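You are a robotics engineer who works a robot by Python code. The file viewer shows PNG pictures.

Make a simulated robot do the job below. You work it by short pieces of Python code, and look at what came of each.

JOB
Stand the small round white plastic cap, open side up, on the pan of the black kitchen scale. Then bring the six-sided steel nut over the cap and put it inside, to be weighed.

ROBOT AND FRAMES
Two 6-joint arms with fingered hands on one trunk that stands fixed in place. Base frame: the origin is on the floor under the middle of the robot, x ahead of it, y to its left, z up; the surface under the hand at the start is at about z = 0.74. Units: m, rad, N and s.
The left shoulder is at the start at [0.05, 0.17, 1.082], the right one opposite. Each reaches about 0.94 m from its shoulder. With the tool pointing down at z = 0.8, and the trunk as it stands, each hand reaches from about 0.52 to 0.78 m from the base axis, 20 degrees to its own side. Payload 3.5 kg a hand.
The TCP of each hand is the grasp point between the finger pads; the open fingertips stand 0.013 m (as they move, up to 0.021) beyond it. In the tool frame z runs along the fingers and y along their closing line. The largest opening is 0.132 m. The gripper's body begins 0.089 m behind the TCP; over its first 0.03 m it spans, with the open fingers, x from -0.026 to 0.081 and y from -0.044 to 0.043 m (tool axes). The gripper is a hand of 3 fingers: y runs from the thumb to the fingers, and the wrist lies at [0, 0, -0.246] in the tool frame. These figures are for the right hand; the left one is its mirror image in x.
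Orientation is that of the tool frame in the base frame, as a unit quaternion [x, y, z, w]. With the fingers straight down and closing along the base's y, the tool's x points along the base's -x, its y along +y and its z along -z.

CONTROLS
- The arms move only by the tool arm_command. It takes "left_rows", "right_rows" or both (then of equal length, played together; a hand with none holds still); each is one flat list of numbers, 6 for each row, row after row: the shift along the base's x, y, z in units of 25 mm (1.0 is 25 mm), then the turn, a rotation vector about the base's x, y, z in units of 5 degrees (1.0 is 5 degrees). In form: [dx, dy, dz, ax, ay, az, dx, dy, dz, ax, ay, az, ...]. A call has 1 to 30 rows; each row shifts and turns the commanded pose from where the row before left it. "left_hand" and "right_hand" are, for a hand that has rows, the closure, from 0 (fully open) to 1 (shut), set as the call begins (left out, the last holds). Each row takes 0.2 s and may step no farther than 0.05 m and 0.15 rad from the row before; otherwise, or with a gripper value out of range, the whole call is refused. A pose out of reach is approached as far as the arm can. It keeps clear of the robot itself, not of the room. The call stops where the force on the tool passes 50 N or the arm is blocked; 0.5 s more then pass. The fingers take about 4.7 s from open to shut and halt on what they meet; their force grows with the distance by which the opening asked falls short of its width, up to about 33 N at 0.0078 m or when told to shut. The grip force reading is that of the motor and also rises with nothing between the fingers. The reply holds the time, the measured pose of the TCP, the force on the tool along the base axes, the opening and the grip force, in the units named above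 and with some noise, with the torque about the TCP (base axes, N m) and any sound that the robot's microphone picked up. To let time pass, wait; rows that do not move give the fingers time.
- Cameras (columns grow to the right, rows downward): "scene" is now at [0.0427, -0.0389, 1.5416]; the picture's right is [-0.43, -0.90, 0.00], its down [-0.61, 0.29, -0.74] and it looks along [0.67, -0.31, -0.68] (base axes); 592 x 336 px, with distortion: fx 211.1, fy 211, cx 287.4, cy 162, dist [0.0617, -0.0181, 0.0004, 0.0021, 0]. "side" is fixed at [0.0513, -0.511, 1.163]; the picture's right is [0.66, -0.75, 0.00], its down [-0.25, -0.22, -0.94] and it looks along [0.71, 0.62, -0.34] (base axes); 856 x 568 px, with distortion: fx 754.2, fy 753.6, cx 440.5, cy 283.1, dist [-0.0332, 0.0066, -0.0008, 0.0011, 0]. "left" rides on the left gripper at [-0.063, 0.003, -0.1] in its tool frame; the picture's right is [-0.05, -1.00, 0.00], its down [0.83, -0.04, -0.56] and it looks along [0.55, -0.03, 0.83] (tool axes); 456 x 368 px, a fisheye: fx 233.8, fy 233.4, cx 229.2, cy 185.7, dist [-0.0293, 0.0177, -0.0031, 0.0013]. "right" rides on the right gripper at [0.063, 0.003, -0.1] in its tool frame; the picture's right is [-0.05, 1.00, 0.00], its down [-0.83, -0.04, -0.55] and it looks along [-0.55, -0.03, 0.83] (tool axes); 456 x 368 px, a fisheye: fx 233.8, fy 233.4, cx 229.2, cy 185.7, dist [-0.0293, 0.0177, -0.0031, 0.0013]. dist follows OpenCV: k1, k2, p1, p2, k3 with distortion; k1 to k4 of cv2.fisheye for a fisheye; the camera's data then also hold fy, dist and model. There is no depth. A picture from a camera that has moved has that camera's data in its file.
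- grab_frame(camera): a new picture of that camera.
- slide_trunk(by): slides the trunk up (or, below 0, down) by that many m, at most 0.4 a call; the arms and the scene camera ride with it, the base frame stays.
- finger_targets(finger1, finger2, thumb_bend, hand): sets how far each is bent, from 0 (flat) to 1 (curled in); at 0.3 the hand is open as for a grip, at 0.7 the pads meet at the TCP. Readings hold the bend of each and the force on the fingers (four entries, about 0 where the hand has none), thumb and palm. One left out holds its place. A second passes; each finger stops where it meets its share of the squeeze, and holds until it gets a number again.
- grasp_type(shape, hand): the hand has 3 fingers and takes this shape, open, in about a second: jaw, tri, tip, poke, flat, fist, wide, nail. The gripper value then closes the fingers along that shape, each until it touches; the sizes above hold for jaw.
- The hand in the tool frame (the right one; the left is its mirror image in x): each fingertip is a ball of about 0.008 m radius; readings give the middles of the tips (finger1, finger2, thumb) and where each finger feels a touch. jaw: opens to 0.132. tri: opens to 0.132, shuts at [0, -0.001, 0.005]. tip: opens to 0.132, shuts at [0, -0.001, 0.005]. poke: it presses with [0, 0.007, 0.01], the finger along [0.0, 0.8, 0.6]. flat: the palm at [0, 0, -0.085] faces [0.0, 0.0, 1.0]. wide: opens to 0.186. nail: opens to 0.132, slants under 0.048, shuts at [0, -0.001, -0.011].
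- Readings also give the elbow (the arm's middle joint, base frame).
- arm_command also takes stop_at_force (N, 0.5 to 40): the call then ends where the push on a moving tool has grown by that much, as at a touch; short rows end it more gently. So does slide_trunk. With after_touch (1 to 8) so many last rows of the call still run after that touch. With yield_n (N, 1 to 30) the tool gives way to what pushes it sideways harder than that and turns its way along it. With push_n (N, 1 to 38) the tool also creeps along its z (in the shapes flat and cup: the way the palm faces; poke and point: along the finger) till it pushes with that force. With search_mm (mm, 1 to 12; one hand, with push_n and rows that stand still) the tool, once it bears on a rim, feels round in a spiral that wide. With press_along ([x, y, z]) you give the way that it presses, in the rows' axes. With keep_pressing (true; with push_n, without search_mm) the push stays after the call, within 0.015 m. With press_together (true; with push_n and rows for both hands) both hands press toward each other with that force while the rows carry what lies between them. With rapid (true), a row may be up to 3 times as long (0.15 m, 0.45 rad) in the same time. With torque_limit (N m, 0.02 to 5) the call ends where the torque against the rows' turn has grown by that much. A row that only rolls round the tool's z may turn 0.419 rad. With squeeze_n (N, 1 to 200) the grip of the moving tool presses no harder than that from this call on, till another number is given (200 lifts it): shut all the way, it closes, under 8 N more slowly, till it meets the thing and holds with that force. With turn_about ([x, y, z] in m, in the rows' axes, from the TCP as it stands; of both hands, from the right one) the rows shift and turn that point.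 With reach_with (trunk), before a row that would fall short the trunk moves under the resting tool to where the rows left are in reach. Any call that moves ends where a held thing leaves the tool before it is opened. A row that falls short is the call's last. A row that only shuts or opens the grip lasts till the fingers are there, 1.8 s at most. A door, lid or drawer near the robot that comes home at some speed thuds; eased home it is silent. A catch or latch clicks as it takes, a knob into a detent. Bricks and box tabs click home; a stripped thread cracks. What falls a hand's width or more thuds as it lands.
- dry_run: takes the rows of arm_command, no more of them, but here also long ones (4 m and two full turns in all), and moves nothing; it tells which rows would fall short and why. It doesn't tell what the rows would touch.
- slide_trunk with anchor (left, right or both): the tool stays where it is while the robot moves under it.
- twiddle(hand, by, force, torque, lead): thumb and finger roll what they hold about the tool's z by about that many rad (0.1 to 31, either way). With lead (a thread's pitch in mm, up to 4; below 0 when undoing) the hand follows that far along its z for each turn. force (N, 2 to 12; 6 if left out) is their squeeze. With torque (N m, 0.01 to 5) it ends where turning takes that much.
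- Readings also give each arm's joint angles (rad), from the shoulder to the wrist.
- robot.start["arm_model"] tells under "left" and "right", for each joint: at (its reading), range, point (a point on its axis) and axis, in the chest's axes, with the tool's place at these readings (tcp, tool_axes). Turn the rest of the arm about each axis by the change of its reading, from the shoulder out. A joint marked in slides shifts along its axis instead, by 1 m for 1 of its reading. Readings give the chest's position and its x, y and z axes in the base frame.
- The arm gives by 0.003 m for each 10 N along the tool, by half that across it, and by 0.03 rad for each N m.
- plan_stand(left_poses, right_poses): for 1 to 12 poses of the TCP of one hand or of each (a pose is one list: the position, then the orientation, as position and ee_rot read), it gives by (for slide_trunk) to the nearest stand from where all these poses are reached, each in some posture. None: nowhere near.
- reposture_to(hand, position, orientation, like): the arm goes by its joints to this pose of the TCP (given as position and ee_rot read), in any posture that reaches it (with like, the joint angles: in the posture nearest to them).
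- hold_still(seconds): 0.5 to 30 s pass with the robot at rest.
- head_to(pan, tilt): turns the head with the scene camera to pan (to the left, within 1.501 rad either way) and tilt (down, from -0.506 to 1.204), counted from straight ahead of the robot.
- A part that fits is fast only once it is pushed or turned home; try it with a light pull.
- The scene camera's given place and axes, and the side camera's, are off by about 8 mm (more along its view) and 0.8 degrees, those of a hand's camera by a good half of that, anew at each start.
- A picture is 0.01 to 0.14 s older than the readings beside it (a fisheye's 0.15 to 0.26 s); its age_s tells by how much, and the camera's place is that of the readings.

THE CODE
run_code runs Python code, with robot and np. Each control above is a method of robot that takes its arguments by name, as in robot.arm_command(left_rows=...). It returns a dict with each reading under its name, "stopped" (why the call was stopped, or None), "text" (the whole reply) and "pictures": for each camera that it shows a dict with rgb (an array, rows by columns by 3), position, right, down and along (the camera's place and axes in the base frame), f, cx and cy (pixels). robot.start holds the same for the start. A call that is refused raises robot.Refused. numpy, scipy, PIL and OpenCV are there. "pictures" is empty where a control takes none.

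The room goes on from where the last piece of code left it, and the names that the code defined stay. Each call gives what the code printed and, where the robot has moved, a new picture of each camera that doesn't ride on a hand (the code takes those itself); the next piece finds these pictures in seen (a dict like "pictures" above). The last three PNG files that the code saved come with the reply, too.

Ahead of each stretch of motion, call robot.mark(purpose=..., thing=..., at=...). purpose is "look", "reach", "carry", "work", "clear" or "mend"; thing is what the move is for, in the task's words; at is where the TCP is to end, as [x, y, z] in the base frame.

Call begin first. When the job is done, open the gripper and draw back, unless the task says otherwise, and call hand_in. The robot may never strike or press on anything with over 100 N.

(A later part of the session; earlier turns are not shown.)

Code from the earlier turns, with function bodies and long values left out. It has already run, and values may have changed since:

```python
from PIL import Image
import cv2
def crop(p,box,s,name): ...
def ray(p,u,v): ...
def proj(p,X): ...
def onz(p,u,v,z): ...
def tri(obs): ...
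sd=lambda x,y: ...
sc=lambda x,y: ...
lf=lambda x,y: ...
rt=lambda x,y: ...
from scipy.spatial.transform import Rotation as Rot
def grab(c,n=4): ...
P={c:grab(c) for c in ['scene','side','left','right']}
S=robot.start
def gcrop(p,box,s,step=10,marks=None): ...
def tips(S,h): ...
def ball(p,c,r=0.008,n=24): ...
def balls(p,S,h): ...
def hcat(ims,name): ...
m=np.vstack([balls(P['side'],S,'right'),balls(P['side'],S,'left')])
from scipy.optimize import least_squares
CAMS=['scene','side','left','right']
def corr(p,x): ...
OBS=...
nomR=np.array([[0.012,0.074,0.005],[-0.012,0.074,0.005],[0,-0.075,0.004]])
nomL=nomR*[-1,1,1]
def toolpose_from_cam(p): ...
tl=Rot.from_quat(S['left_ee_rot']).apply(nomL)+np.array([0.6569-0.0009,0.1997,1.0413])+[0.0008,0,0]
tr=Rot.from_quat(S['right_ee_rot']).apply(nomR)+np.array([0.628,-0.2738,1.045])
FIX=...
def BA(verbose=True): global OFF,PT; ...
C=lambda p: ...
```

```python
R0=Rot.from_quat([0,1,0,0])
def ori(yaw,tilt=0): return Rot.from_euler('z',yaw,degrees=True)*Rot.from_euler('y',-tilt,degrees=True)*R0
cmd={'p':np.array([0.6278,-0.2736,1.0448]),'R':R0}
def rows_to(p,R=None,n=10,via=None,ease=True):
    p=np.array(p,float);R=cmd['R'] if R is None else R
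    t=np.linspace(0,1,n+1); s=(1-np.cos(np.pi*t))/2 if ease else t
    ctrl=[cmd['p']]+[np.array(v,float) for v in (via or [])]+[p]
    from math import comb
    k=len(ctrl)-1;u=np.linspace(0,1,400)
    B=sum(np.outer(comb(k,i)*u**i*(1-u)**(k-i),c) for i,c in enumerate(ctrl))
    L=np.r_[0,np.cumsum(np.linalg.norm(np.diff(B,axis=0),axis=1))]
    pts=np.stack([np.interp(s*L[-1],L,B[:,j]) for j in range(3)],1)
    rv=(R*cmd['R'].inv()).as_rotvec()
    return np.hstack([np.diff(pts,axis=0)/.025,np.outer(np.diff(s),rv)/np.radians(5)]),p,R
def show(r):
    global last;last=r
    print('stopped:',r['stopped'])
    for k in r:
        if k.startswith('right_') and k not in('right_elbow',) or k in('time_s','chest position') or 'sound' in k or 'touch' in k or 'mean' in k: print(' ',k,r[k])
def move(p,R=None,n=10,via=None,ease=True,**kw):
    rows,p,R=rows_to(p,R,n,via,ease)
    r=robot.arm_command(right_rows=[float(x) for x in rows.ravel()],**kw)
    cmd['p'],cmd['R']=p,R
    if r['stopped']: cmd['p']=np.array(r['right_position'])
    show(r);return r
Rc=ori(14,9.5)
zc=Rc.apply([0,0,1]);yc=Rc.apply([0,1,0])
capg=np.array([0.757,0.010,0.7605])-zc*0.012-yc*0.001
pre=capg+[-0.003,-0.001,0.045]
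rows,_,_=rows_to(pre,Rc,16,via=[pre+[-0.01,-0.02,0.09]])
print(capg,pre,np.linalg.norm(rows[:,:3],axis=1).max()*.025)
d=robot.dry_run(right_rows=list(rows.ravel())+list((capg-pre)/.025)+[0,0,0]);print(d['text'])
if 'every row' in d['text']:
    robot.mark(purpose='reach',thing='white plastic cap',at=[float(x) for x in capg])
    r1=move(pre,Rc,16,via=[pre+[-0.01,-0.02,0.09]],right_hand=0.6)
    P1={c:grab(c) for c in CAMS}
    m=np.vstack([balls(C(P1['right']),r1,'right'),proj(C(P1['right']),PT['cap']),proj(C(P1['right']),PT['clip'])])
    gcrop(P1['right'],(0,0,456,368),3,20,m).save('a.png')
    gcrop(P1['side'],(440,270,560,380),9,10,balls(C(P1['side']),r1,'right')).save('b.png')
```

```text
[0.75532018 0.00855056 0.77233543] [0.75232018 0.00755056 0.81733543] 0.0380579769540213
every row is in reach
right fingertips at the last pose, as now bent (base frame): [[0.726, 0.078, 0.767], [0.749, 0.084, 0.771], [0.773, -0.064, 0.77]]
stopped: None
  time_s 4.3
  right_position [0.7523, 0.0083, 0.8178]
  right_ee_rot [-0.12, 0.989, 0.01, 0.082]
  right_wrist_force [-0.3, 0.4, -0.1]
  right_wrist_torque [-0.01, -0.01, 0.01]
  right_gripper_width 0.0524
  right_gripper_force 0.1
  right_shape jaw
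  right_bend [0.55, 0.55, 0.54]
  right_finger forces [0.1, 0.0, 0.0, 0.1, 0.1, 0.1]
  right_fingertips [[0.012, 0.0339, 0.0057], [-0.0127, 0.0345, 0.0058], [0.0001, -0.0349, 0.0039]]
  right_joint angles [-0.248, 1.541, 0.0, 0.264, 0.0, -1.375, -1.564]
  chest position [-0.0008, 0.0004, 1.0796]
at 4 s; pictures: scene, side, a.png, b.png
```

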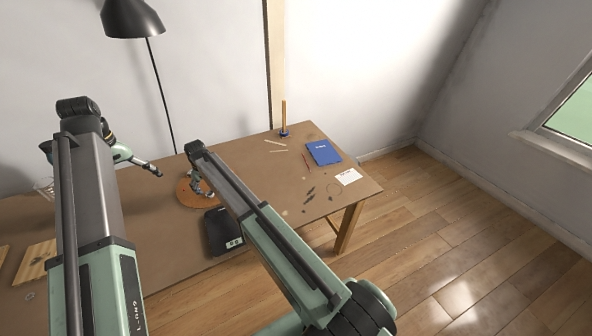

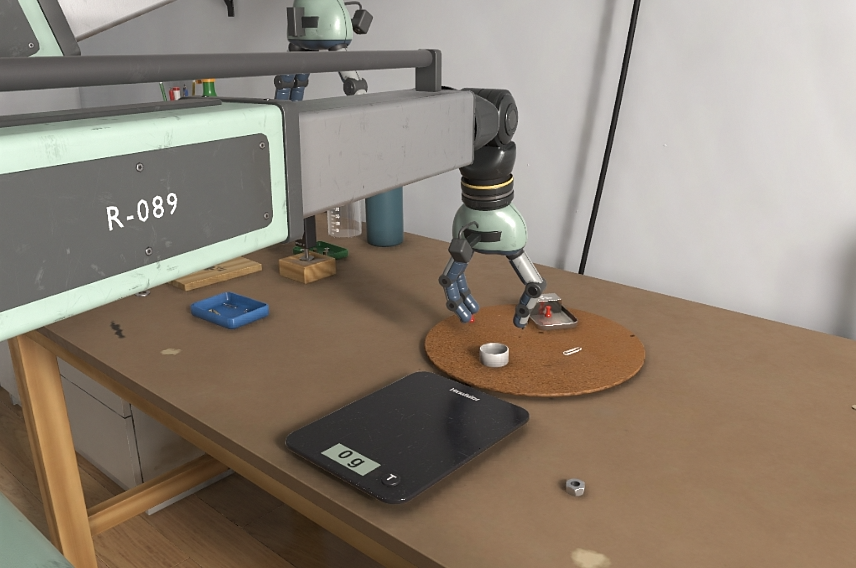

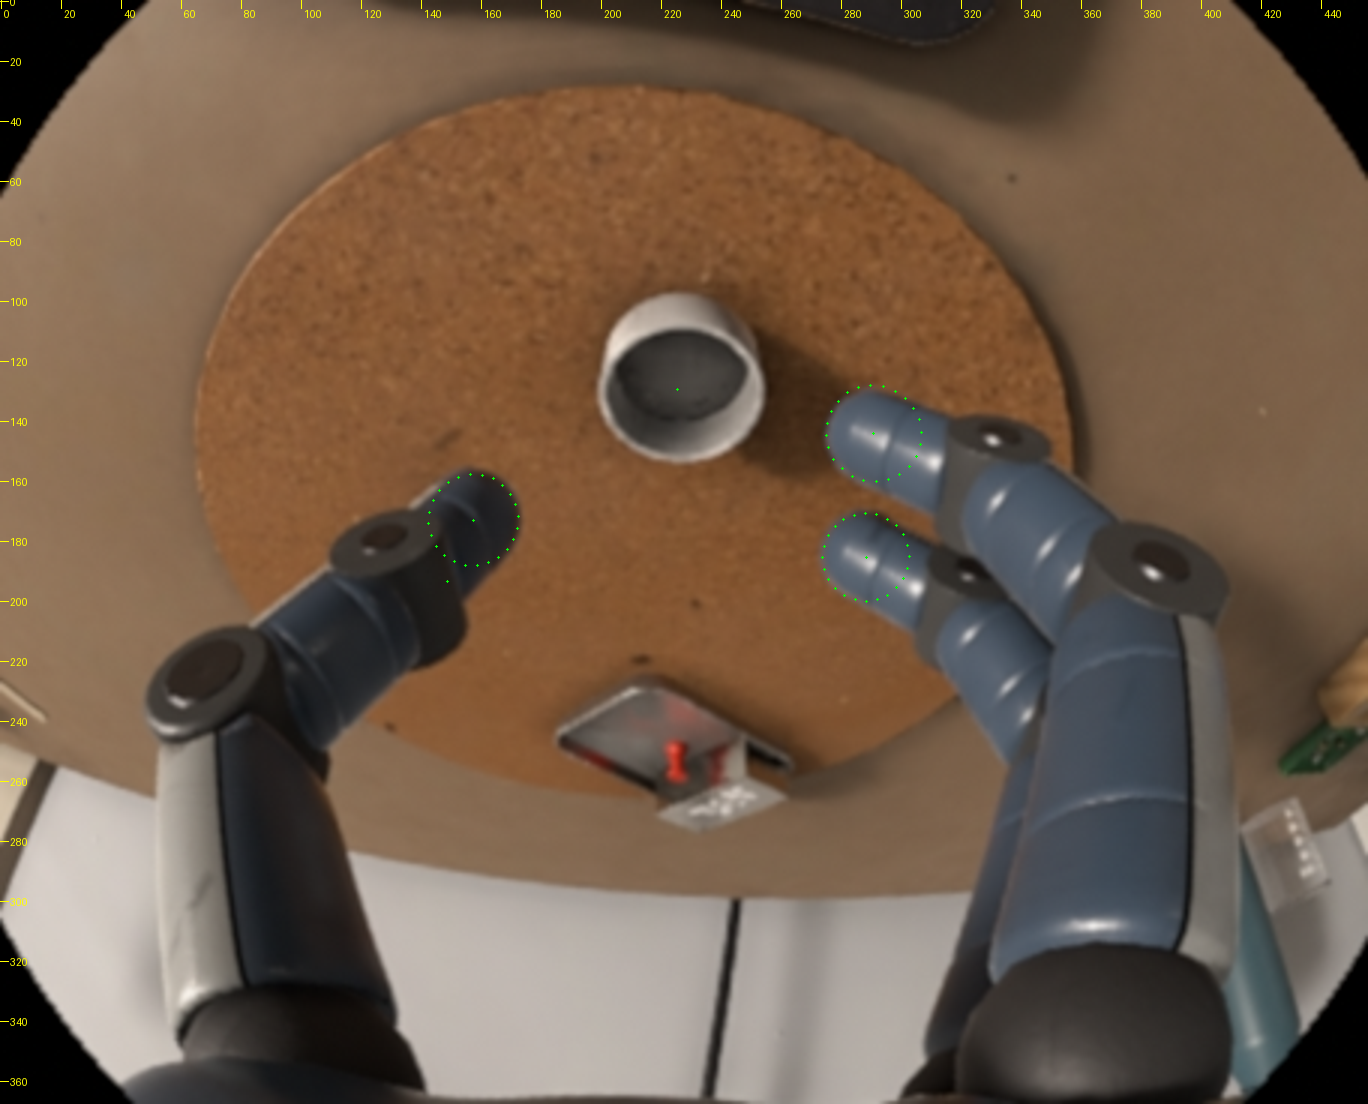

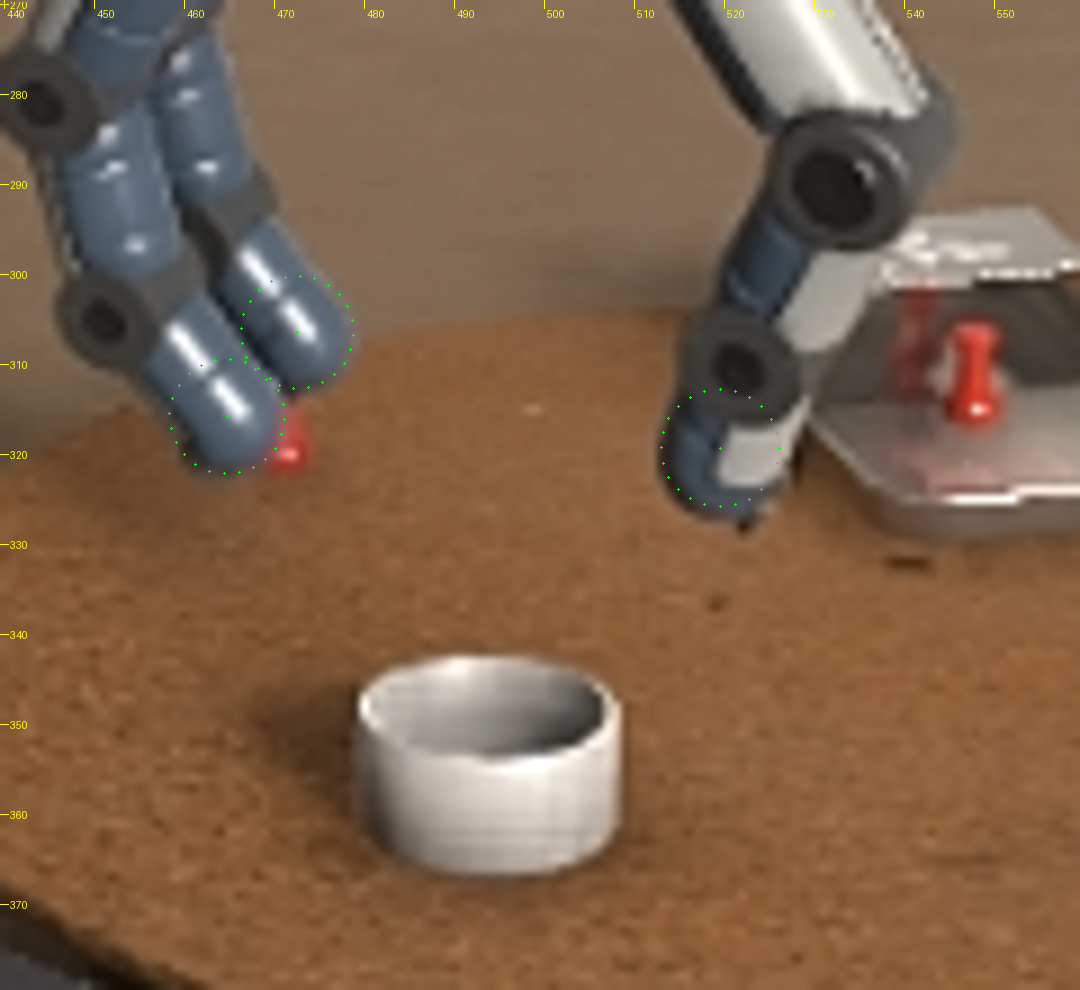

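```python
OBS['cap'].append((P1['right'],226.8,131,.7))
OBS['m1']=[(P1['right'],231.3,200.5,.5),(P1['side'],519,336.5,.4)]
OBS['m2']=[(P1['right'],213.3,219.3,.5),(P1['side'],540.3,332,.4)]
OBS['m3']=[(P1['right'],129.7,242,.5),(P1['side'],632,335.5,.5)]
t1=Rot.from_quat(r1['right_ee_rot']).apply([[.012,.0342,.005],[-.012,.0342,.005],[0,-.035,.004]])+np.array(r1['right_position'])
FIX+=[(P1['side'],t1[0],464.2,315.8,.7),(P1['side'],t1[1],472.3,306.4,.7),(P1['side'],t1[2],519.3,320.2,.7),
(P1['right'],t1[0],290.7,144.8,1.2),(P1['right'],t1[1],288.3,184.8,1.2),(P1['right'],t1[2],156.7,171.5,1.2)]
BA()
def circ(c,r,n=36):
    t=np.linspace(0,2*np.pi,n,endpoint=False);return np.array(c)+r*np.stack([np.cos(t),np.sin(t),0*t],1)
cp=PT['cap'];zm=np.mean([PT[k][2] for k in('m1','m2','m3')])
X=np.vstack([circ(cp,.0187),circ([cp[0],cp[1],zm],.0187)])
hcat([gcrop(P1['side'],(472,335,517,375),16,5,proj(C(P1['side']),X)),gcrop(P1['right'],(187,85,267,165),8,10,proj(C(P1['right']),X))],'a.png')
for uv in [(285,442),(423,371),(528,416),(396,502),(340,408.5),(470,456)]: print(uv,onz(C(P['side']),*uv,PT['logo'][2]).round(3))
```

```text
chi2 31.496916978666718 dof 71 max 1.68174873510672
scene [  7.1   0.4 -12.6] [-0.18  0.67  0.13]
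side [ 2.9 -1.9 -2.3] [0.14 0.4  0.24]
left [ 5.5  3.2 -1. ] [-0.1   0.31  0.39]
right [3.6 2.7 3.9] [-0.29  0.08 -0.  ]
cap [0.7579 0.0109 0.7663] [0.9 0.5 1.1]
nut [ 0.5953 -0.2105  0.7476] [1.2 0.8 1.3]
logo [ 0.6505 -0.0293  0.7581] [1.2 1.  1.2]
T [ 0.4741 -0.0857  0.7602] [1.9 1.8 2.1]
disp [ 0.4729 -0.0312  0.7577] [1.6 1.7 1.4]
clip [ 0.849  -0.0506  0.7496] [2.1 1.3 1.5]
st1 [ 0.5202 -0.2712  0.7396] [1.8 1.3 1.4]
st2 [0.5107 0.37   0.7396] [1.5 2.2 1.4]
tab [0.5991 0.6085 0.7408] [1.9 3.3 1.6]
pin [0.8426 0.1154 0.7561] [4.9 3.7 2.9]
m1 [0.8447 0.0319 0.7478] [1.6 0.8 1.3]
m2 [0.8776 0.0187 0.7476] [1.8 0.8 1.3]
m3 [ 0.95   -0.085   0.7482] [1.9 0.9 1.3]
(285, 442) [0.451 0.042 0.758]
(423, 371) [0.663 0.046 0.758]
(528, 416) [ 0.656 -0.114  0.758]
(396, 502) [ 0.452 -0.113  0.758]
(340, 408.5) [0.534 0.052 0.758]
(470, 456) [ 0.554 -0.116  0.758]
at 4 s; pictures: a.png
```

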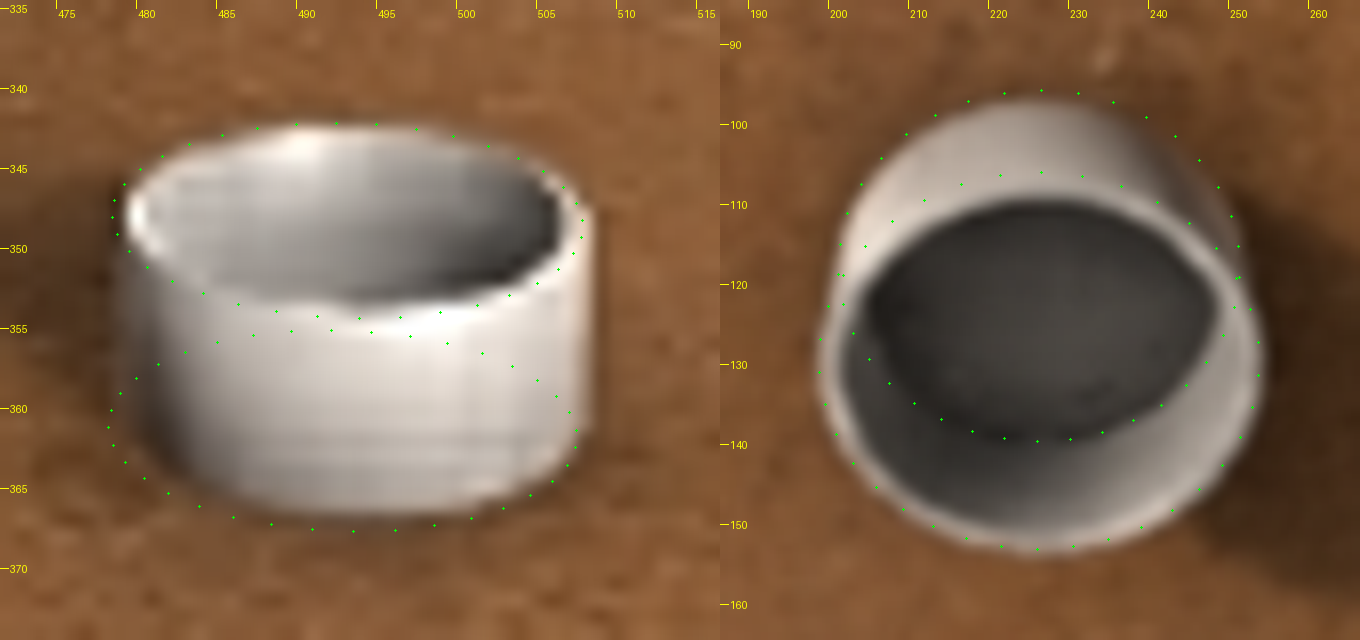

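```python
capg=np.array([0.7580,0.0107,0.7598])-zc*0.005-yc*0.0012
robot.mark(purpose='reach',thing='white plastic cap',at=[float(x) for x in capg])
r=move(capg,n=7,stop_at_force=4)
if not r['stopped']:
    r2=move(capg,n=1,right_hand=1.0,squeeze_n=5)
    print(r2['text'])
P2={c:grab(c,2) for c in ['side','right']}
hcat([gcrop(P2['side'],(440,290,560,390),6,10),gcrop(P2['right'],(130,90,330,240),4,20)],'a.png')
```

```text
stopped: None
  time_s 7.0
  right_position [0.7579, 0.009, 0.7659]
  right_ee_rot [-0.12, 0.989, 0.01, 0.081]
  right_wrist_force [0.1, 0.1, 0.4]
  right_wrist_torque [0.04, 0.01, 0.0]
  right_gripper_width 0.0524
  right_gripper_force 0.1
  right_shape jaw
  right_bend [0.55, 0.55, 0.54]
  right_finger forces [0.0, 0.0, 0.0, 0.0, 0.0, 0.1]
  right_fingertips [[0.012, 0.0339, 0.0057], [-0.0127, 0.0345, 0.0058], [0.0001, -0.0349, 0.0039]]
  right_joint angles [-0.248, 1.466, 0.0, 0.272, 0.0, -1.302, -1.564]
  chest position [-0.0007, 0.0004, 1.0796]
stopped: None
  time_s 8.7
  left_mean force [-0.04, 0.06, 0.02]
  right_position [0.7579, 0.009, 0.7661]
  right_ee_rot [-0.12, 0.989, 0.01, 0.082]
  right_wrist_force [0.0, -0.3, -0.1]
  right_mean force [-0.06, -0.1, -0.01]
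  right_wrist_torque [0.05, -0.01, 0.05]
  right_gripper_width 0.031
  right_gripper_force 5.4
  right_shape jaw
  right_bend [0.61, 0.61, 0.6]
  right_finger forces [1.9, 2.0, 0.0, 0.0, 4.0, 0.0]
  right_fingertips [[0.0117, 0.023, 0.0051], [-0.0124, 0.0225, 0.005], [-0.0001, -0.0234, 0.0041]]
  right_touch [[0.0078, 0.0163, 0.0069], [-0.009, 0.0171, 0.0057], [-0.0012, -0.0176, 0.0038]]
  right_joint angles [-0.248, 1.468, 0.0, 0.272, 0.0, -1.302, -1.564]
  chest position [-0.0007, 0.0004, 1.0796]
time_s: 8.7
left_position: [0.6588, 0.1996, 1.0413]
left_ee_rot: [0.0, 1.0, 0.0, 0.0]
left_wrist_force: [0.4, -0.2, 0.5]
left_mean force: [-0.04, 0.06, 0.02]
left_wrist_torque: [0.02, -0.01, 0.0]
left_gripper_width: 0.1318
left_gripper_force: 0.0
left_shape: jaw
left_bend: [0.3, 0.3, 0.3]
left_finger forces: [0.0, 0.0, 0.0, 0.1, 0.1, 0.1]
left_fingertips: [[-0.0121, 0.0733, 0.0054], [0.0118, 0.0736, 0.0054], [0.0003, -0.0749, 0.0042]]
left_joint angles: [0.049, 1.899, 0.0, 0.223, 0.0, -1.899, 1.522]
left_elbow: [0.5617, 0.1973, 1.2568]
right_position: [0.7579, 0.009, 0.7661]
right_ee_rot: [-0.12, 0.989, 0.01, 0.082]
right_wrist_force: [0.0, -0.3, -0.1]
right_mean force: [-0.06, -0.1, -0.01]
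right_wrist_torque: [0.05, -0.01, 0.05]
right_gripper_width: 0.031
right_gripper_force: 5.4
right_shape: jaw
right_bend: [0.61, 0.61, 0.6]
right_finger forces: [1.9, 2.0, 0.0, 0.0, 4.0, 0.0]
right_fingertips: [[0.0117, 0.023, 0.0051], [-0.0124, 0.0225, 0.005], [-0.0001, -0.0234, 0.0041]]
right_touch: [[0.0078, 0.0163, 0.0069], [-0.009, 0.0171, 0.0057], [-0.0012, -0.0176, 0.0038]]
right_joint angles: [-0.248, 1.468, 0.0, 0.272, 0.0, -1.302, -1.564]
right_elbow: [0.6213, -0.0246, 1.0181]
right joints allow a turn about the tool's z of: [4.538, -1.396]
trunk travel left (down, up): [-0.567, 0.143]
chest position: [-0.0007, 0.0004, 1.0796]
chest axes: [[1.0, 0.0, -0.0004], [0.0, 1.0, -0.0002], [0.0004, 0.0002, 1.0]]
head pan, tilt: [-0.44, 0.744]
at 9 s; pictures: scene, side, a.png
```

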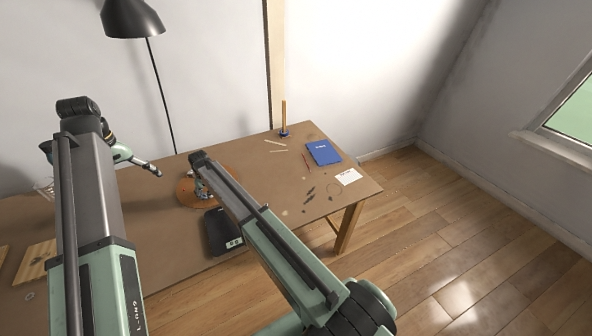

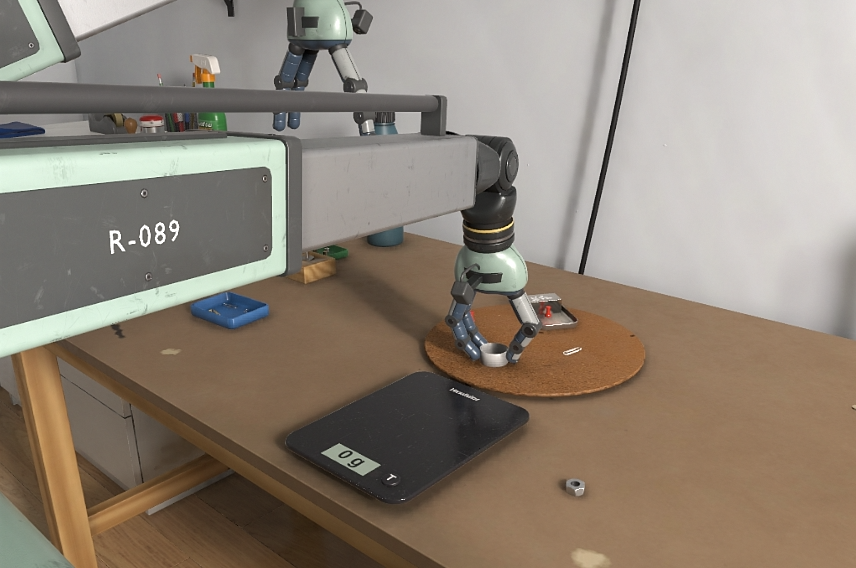

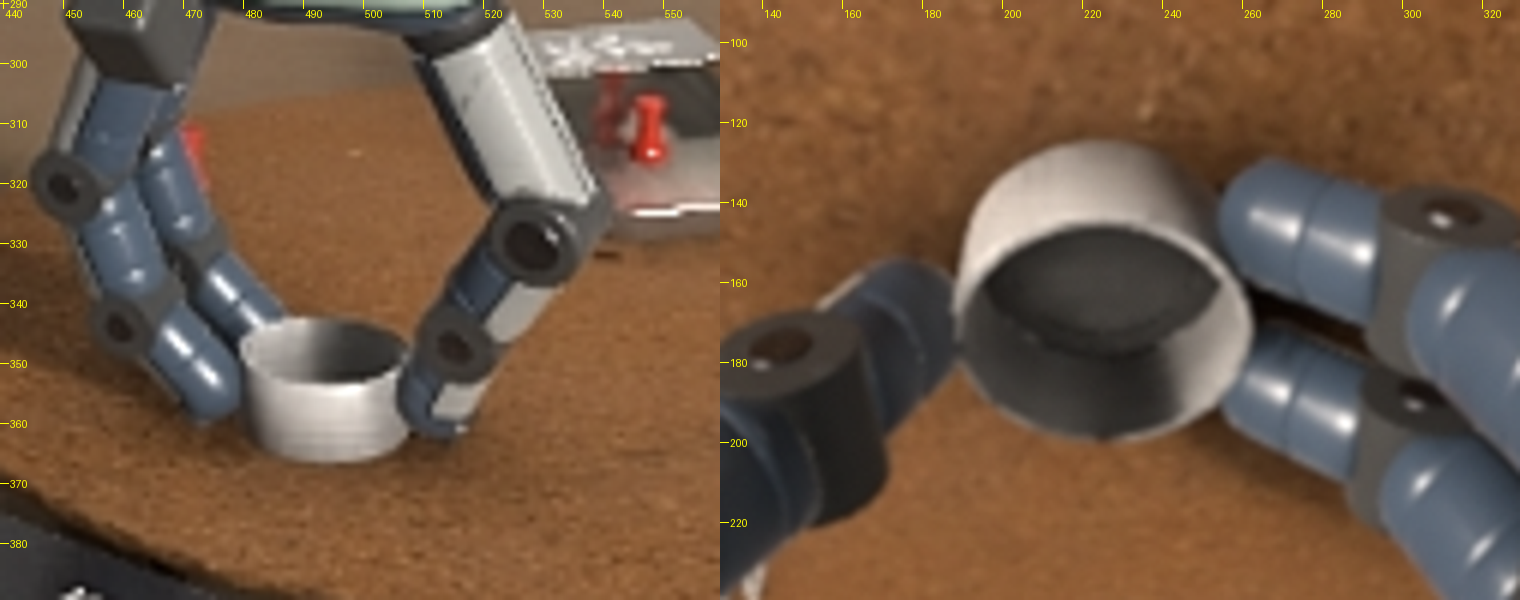

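```python
place=np.array([0.568,-0.033,capg[2]+0.010])
robot.mark(purpose='carry',thing='white plastic cap',at=[float(x) for x in place])
r3=move(place+[0,0,0.008],n=14,via=[capg+[0,0,0.075],place+[0,0,0.07]])
P3={c:grab(c,2) for c in ['side','right']}
hcat([gcrop(P3['side'],(355,360,475,460),6,10),gcrop(P3['right'],(130,90,330,240),4,20)],'a.png')
gcrop(P3['right'],(0,0,456,368),3,20,proj(C(P3['right']),[PT[k] for k in('nut','logo','T','disp')])).save('b.png')
```

```text
stopped: None
  time_s 11.9
  right_position [0.5668, -0.0343, 0.7836]
  right_ee_rot [-0.12, 0.989, 0.01, 0.082]
  right_wrist_force [-0.6, 0.0, 0.1]
  right_wrist_torque [0.02, -0.05, 0.0]
  right_gripper_width 0.0307
  right_gripper_force 4.8
  right_shape jaw
  right_bend [0.61, 0.61, 0.6]
  right_finger forces [2.4, 1.8, 0.0, 0.1, 4.3, 0.0]
  right_fingertips [[0.0117, 0.023, 0.0051], [-0.0124, 0.0225, 0.005], [-0.0001, -0.0234, 0.0041]]
  right_touch [[0.008, 0.0169, 0.0065], [-0.0092, 0.017, 0.0045], [-0.0009, -0.0168, 0.0036]]
  right_joint angles [-0.258, 1.463, 0.0, 0.077, -0.002, -1.297, -1.555]
  chest position [-0.0009, 0.0004, 1.0796]
at 12 s; pictures: scene, side, a.png, b.png
```

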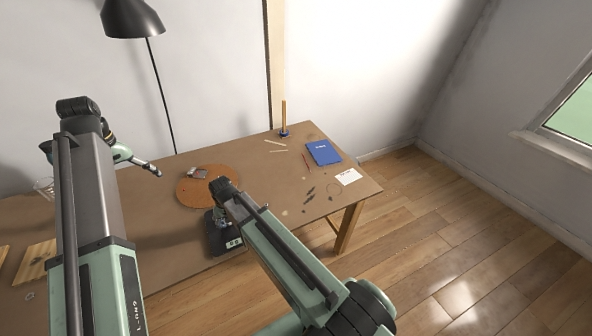

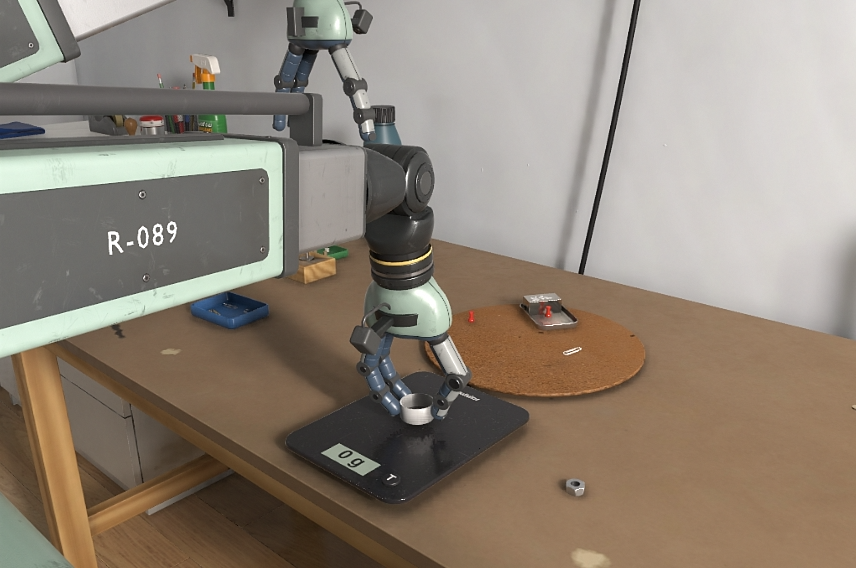

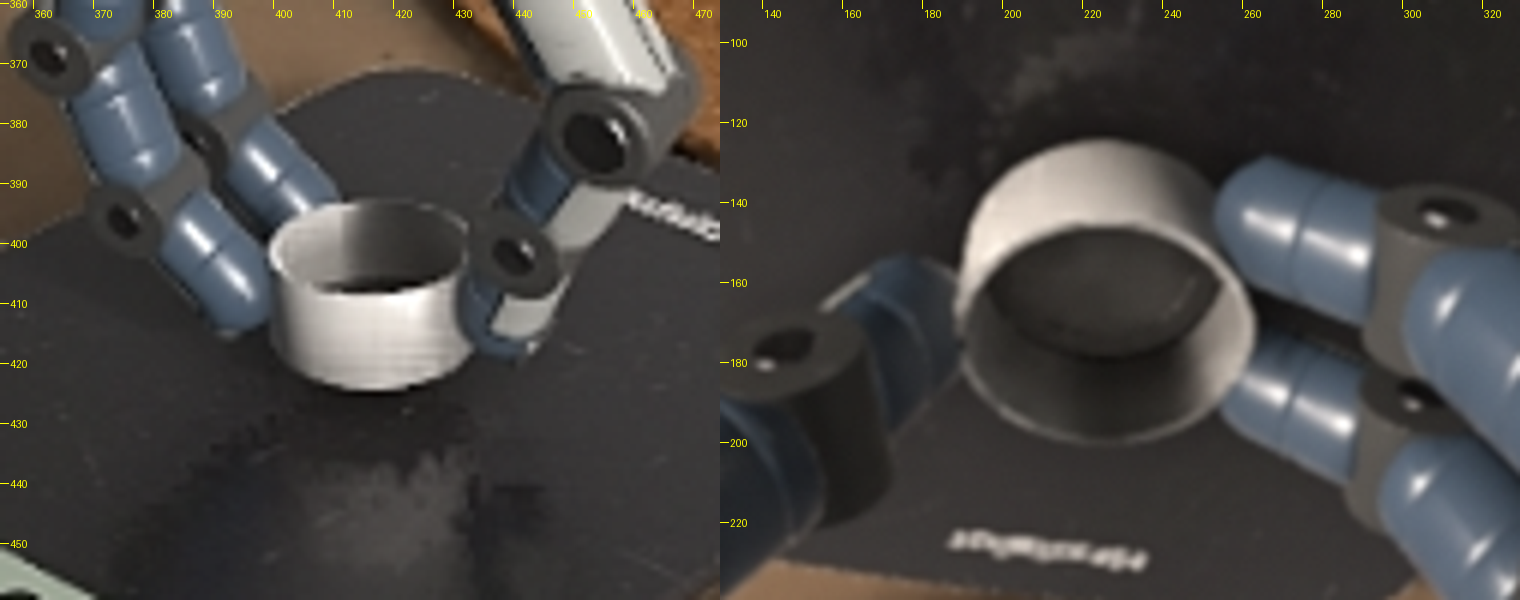

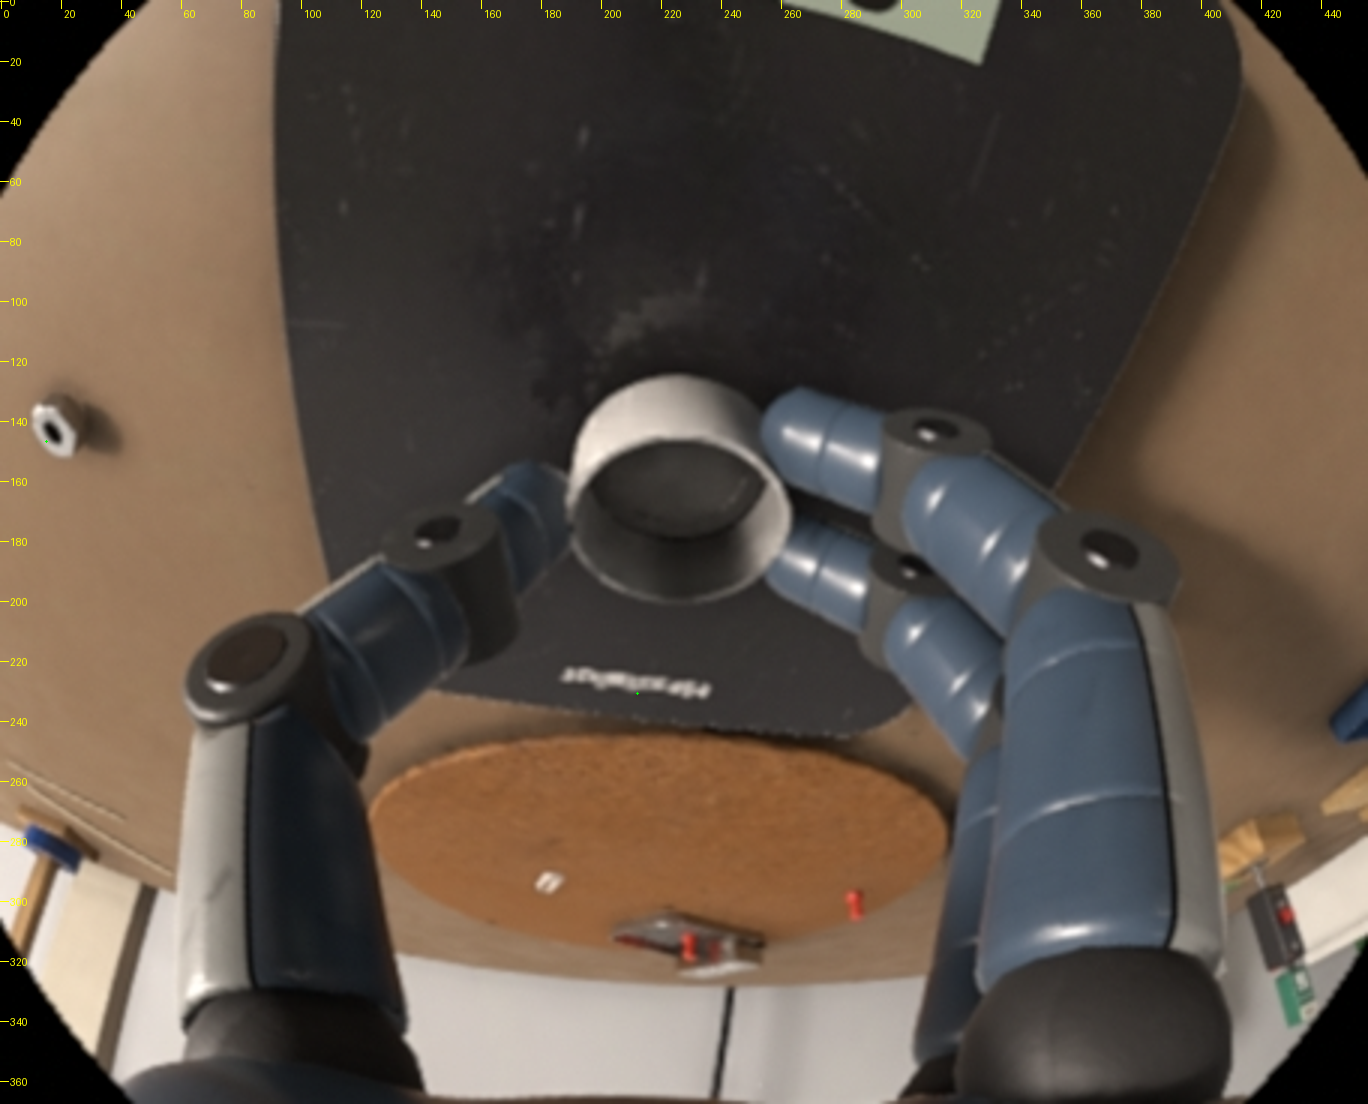

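```python
r4=move(place+[0,0,-0.005],n=10,ease=False,stop_at_force=1.5)
P4={c:grab(c,2) for c in ['side','right']}
hcat([gcrop(P4['side'],(315,370,475,490),5,10),gcrop(P4['right'],(130,90,330,240),4,20)],'a.png')
```

```text
stopped: stopped in row 10 (right hand): the force on the tool changed by as much as was asked; the commanded pose now lies on the row's line, as far along as the tool got
  time_s 14.4
  right_position [0.5673, -0.032, 0.7763]
  right_ee_rot [-0.12, 0.989, 0.01, 0.082]
  right_wrist_force [0.4, 0.3, 0.3]
  right_wrist_torque [-0.02, 0.01, 0.0]
  right_gripper_width 0.0308
  right_gripper_force 5.1
  right_shape jaw
  right_bend [0.61, 0.61, 0.6]
  right_finger forces [2.0, 2.5, 0.0, 0.0, 4.5, 0.0]
  right_fingertips [[0.0117, 0.023, 0.0051], [-0.0116, 0.0219, 0.0052], [-0.0001, -0.0234, 0.0041]]
  right_touch [[0.0081, 0.0164, 0.0047], [-0.0088, 0.0169, 0.0051], [-0.0016, -0.0161, 0.0041]]
  right_joint angles [-0.262, 1.443, 0.0, 0.079, -0.002, -1.279, -1.55]
  chest position [-0.001, 0.0004, 1.0795]
at 14 s; pictures: scene, side, a.png
```

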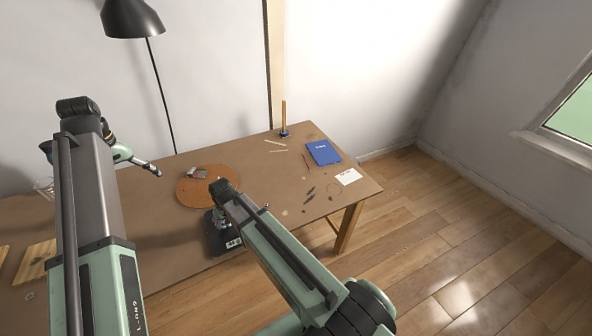

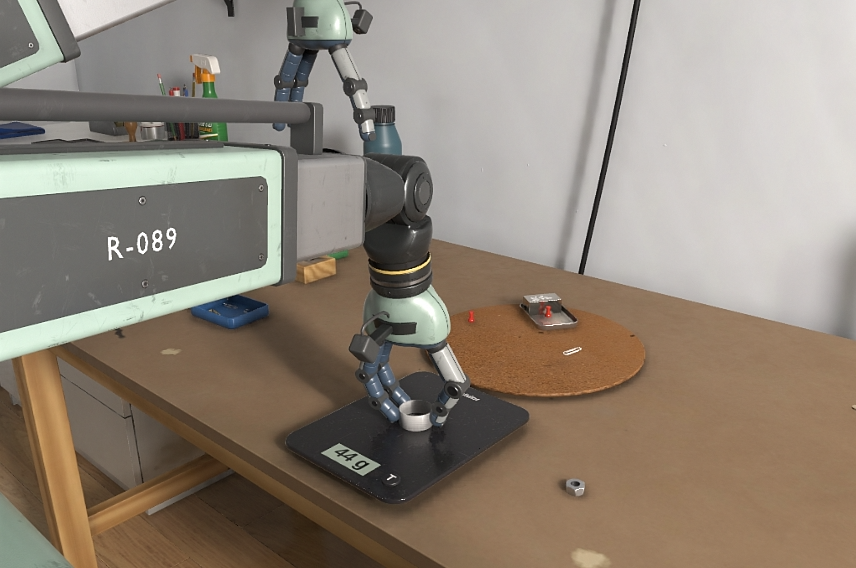

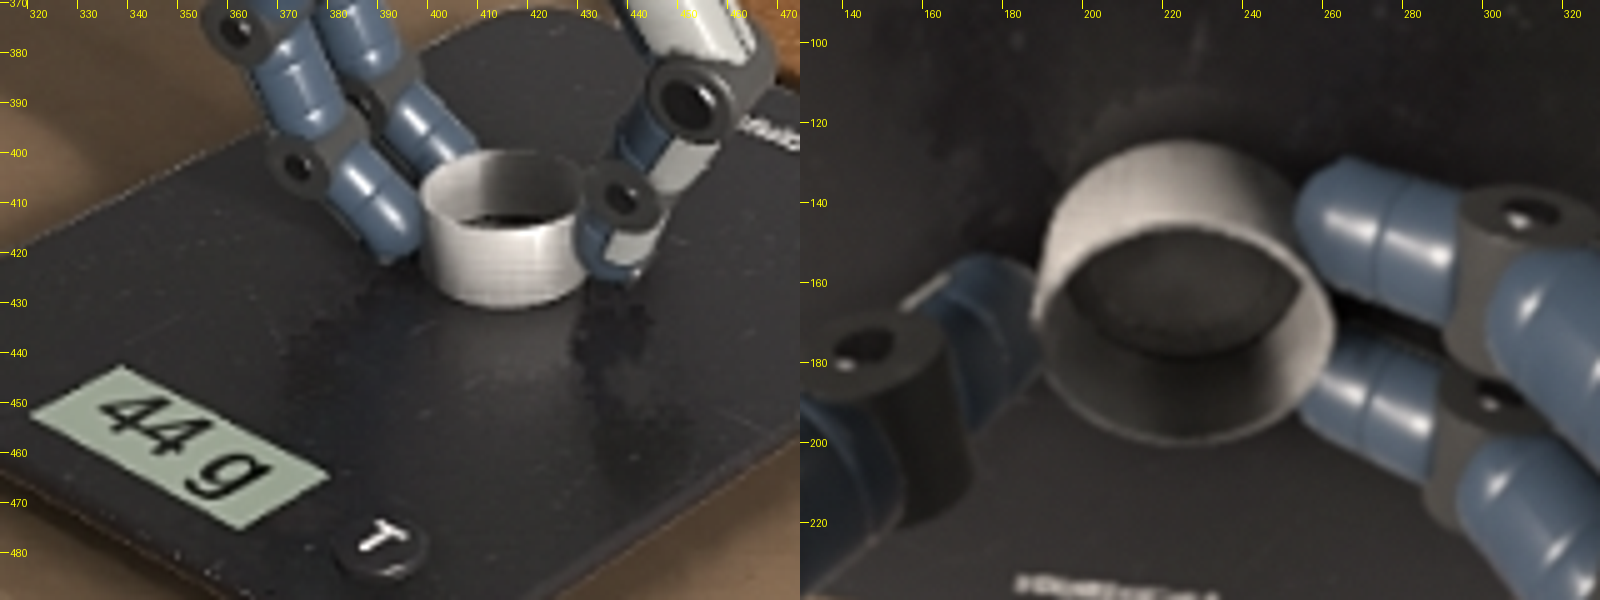

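```python
def hexa(c,a,af=.017,h=.008):
    t=np.radians(a+60*np.arange(7));R=af/np.sqrt(3)
    V=np.array(c)+R*np.stack([np.cos(t),np.sin(t),0*t],1)
    E=np.vstack([np.linspace(V[i],V[i+1],8,endpoint=False) for i in range(6)])
    return np.vstack([E,V[:6]-[0,0,h],V[:6]-[0,0,h/2],[c]])
n=PT['nut']
for x,y in [(400,440),(580,405),(598,290),(225,365)]:
    q=onz(C(P['side']),555+x/20-.5,468+y/20-.5,n[2]-.0007)-n;print(np.degrees(np.arctan2(q[1],q[0]))%60,np.linalg.norm(q[:2]))
X=hexa(n,28,.016)
hcat([gcrop(P['side'],(557,468,593,504),16,5,proj(C(P['side']),X)),gcrop(P4['right'],(0,125,36,165),14,5,proj(C(P4['right']),X)),gcrop(P['right'],(252,50,278,76),18,5,proj(C(P['right']),X))],'a.png')
```

```text
28.477054263448963 0.009663616105514753
26.60921742225267 0.009582503077898902
26.623548230588362 0.009723099602519082
30.725611744892888 0.0099538572167057
at 14 s; pictures: a.png
```

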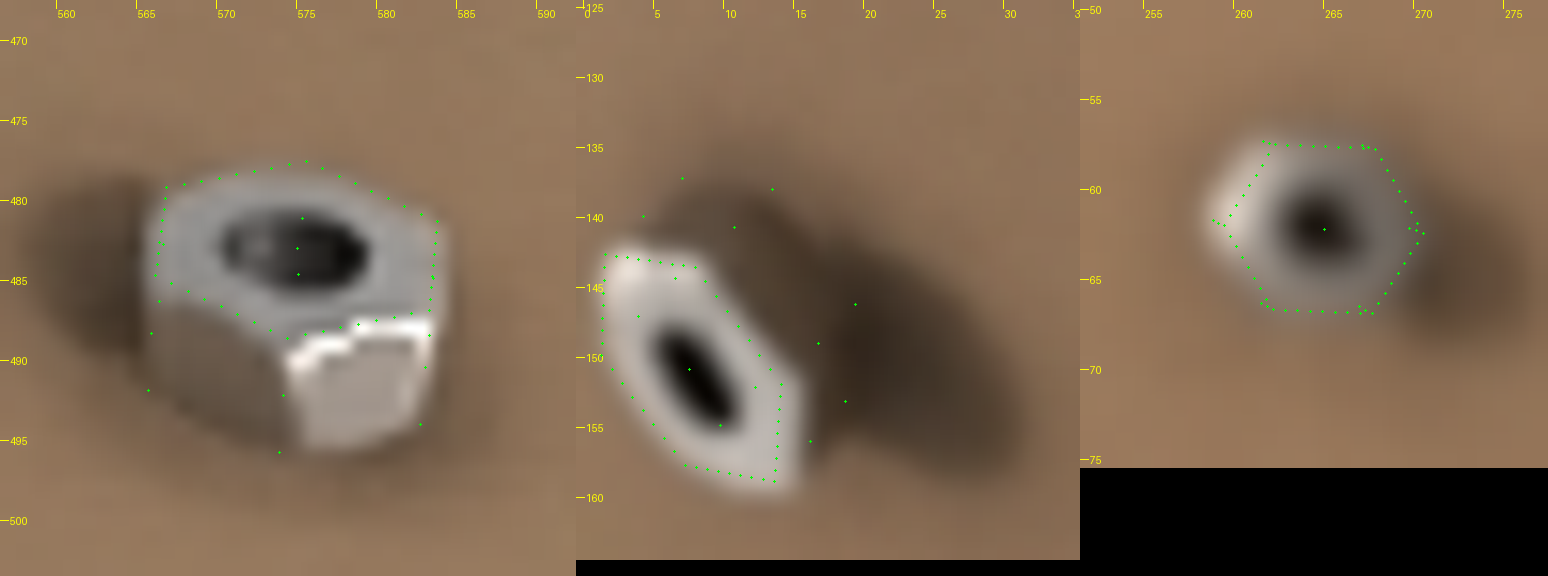

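```python
up=cmd['p']+[0,0,0.045]
robot.mark(purpose='clear',thing='white plastic cap',at=[float(x) for x in up])
r=move(cmd['p'],n=1,right_hand=0.6)
assert r['right_gripper_width']>0.045
r=move(up,n=5)
Rn=ori(28,0)
robot.mark(purpose='reach',thing='six-sided steel nut',at=[0.5953,-0.2105,0.745])
r=robot.grasp_type(shape='nail',hand='right');show(r)
pren=np.array([0.5953,-0.2105,0.785])
r5=move(pren,Rn,n=16,via=[pren+[0,0,0.045]],right_hand=0.79)
P5={c:grab(c) for c in ['side','right']}
gcrop(P5['right'],(0,0,456,368),3,20,np.vstack([balls(C(P5['right']),r5,'right'),proj(C(P5['right']),hexa(PT['nut'],28))])).save('a.png')
hcat([gcrop(P5['side'],(315,370,475,490),4,10),gcrop(P5['side'],(515,400,635,510),7,10,balls(C(P5['side']),r5,'right'))],'b.png')
```

```text
stopped: None
  time_s 15.6
  left_mean force [-0.09, -0.22, 0.15]
  right_position [0.5673, -0.0321, 0.7762]
  right_ee_rot [-0.12, 0.989, 0.01, 0.082]
  right_wrist_force [0.5, 0.2, 0.8]
  right_mean force [-0.1, -0.11, 0.11]
  right_wrist_torque [0.03, 0.0, 0.0]
  right_gripper_width 0.0519
  right_gripper_force 0.0
  right_shape jaw
  right_bend [0.54, 0.54, 0.54]
  right_finger forces [0.1, 0.1, 0.0, 0.0, 0.1, 0.0]
  right_fingertips [[0.0107, 0.0332, 0.0053], [-0.0118, 0.0338, 0.004], [0.0005, -0.0357, 0.0049]]
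  right_joint angles [-0.262, 1.443, 0.0, 0.079, -0.002, -1.278, -1.55]
  chest position [-0.001, 0.0004, 1.0796]
stopped: None
  time_s 16.9
  right_position [0.5659, -0.0316, 0.8196]
  right_ee_rot [-0.12, 0.989, 0.01, 0.082]
  right_wrist_force [-0.6, 0.6, 0.3]
  right_wrist_torque [0.0, -0.02, 0.04]
  right_gripper_width 0.0519
  right_gripper_force 0.0
  right_shape jaw
  right_bend [0.54, 0.54, 0.54]
  right_finger forces [0.0, 0.0, 0.1, 0.0, 0.0, 0.0]
  right_fingertips [[0.0107, 0.0332, 0.0053], [-0.0118, 0.0338, 0.004], [0.0005, -0.0357, 0.0049]]
  right_joint angles [-0.264, 1.532, 0.0, 0.073, -0.002, -1.367, -1.548]
  chest position [-0.001, 0.0004, 1.0796]
stopped: None
  time_s 17.8
  right_position [0.5659, -0.0316, 0.8194]
  right_ee_rot [-0.12, 0.989, 0.01, 0.082]
  right_wrist_force [-0.4, -0.2, -0.7]
  right_wrist_torque [0.0, 0.0, -0.01]
  right_gripper_width 0.1307
  right_gripper_force 0.1
  right_shape nail
  right_bend [0.31, 0.31, 0.32]
  right_finger forces [0.1, 0.0, 0.0, 0.0, 0.0, 0.0]
  right_fingertips [[0.0125, 0.0728, 0.005], [-0.0119, 0.0721, 0.0052], [-0.0007, -0.0731, 0.0054]]
  right_joint angles [-0.264, 1.532, 0.0, 0.073, -0.002, -1.367, -1.548]
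  chest position [-0.001, 0.0004, 1.0796]
stopped: None
  time_s 21.4
  right_position [0.5951, -0.2101, 0.7829]
  right_ee_rot [-0.241, 0.97, -0.003, 0.001]
  right_wrist_force [0.2, -0.1, 0.7]
  right_wrist_torque [0.03, -0.01, 0.0]
  right_gripper_width 0.0296
  right_gripper_force 0.0
  right_shape nail
  right_bend [0.67, 0.66, 0.51]
  right_finger forces [0.0, 0.0, 0.0, 0.0, 0.0, 0.0]
  right_fingertips [[0.0116, 0.0222, -0.0116], [-0.0112, 0.0228, -0.0106], [0.0001, -0.0233, -0.0123]]
  right_joint angles [0.073, 1.477, 0.0, 0.129, -0.003, -1.473, -2.131]
  chest position [-0.0009, 0.0002, 1.0796]
at 21 s; pictures: scene, side, a.png, b.png
```

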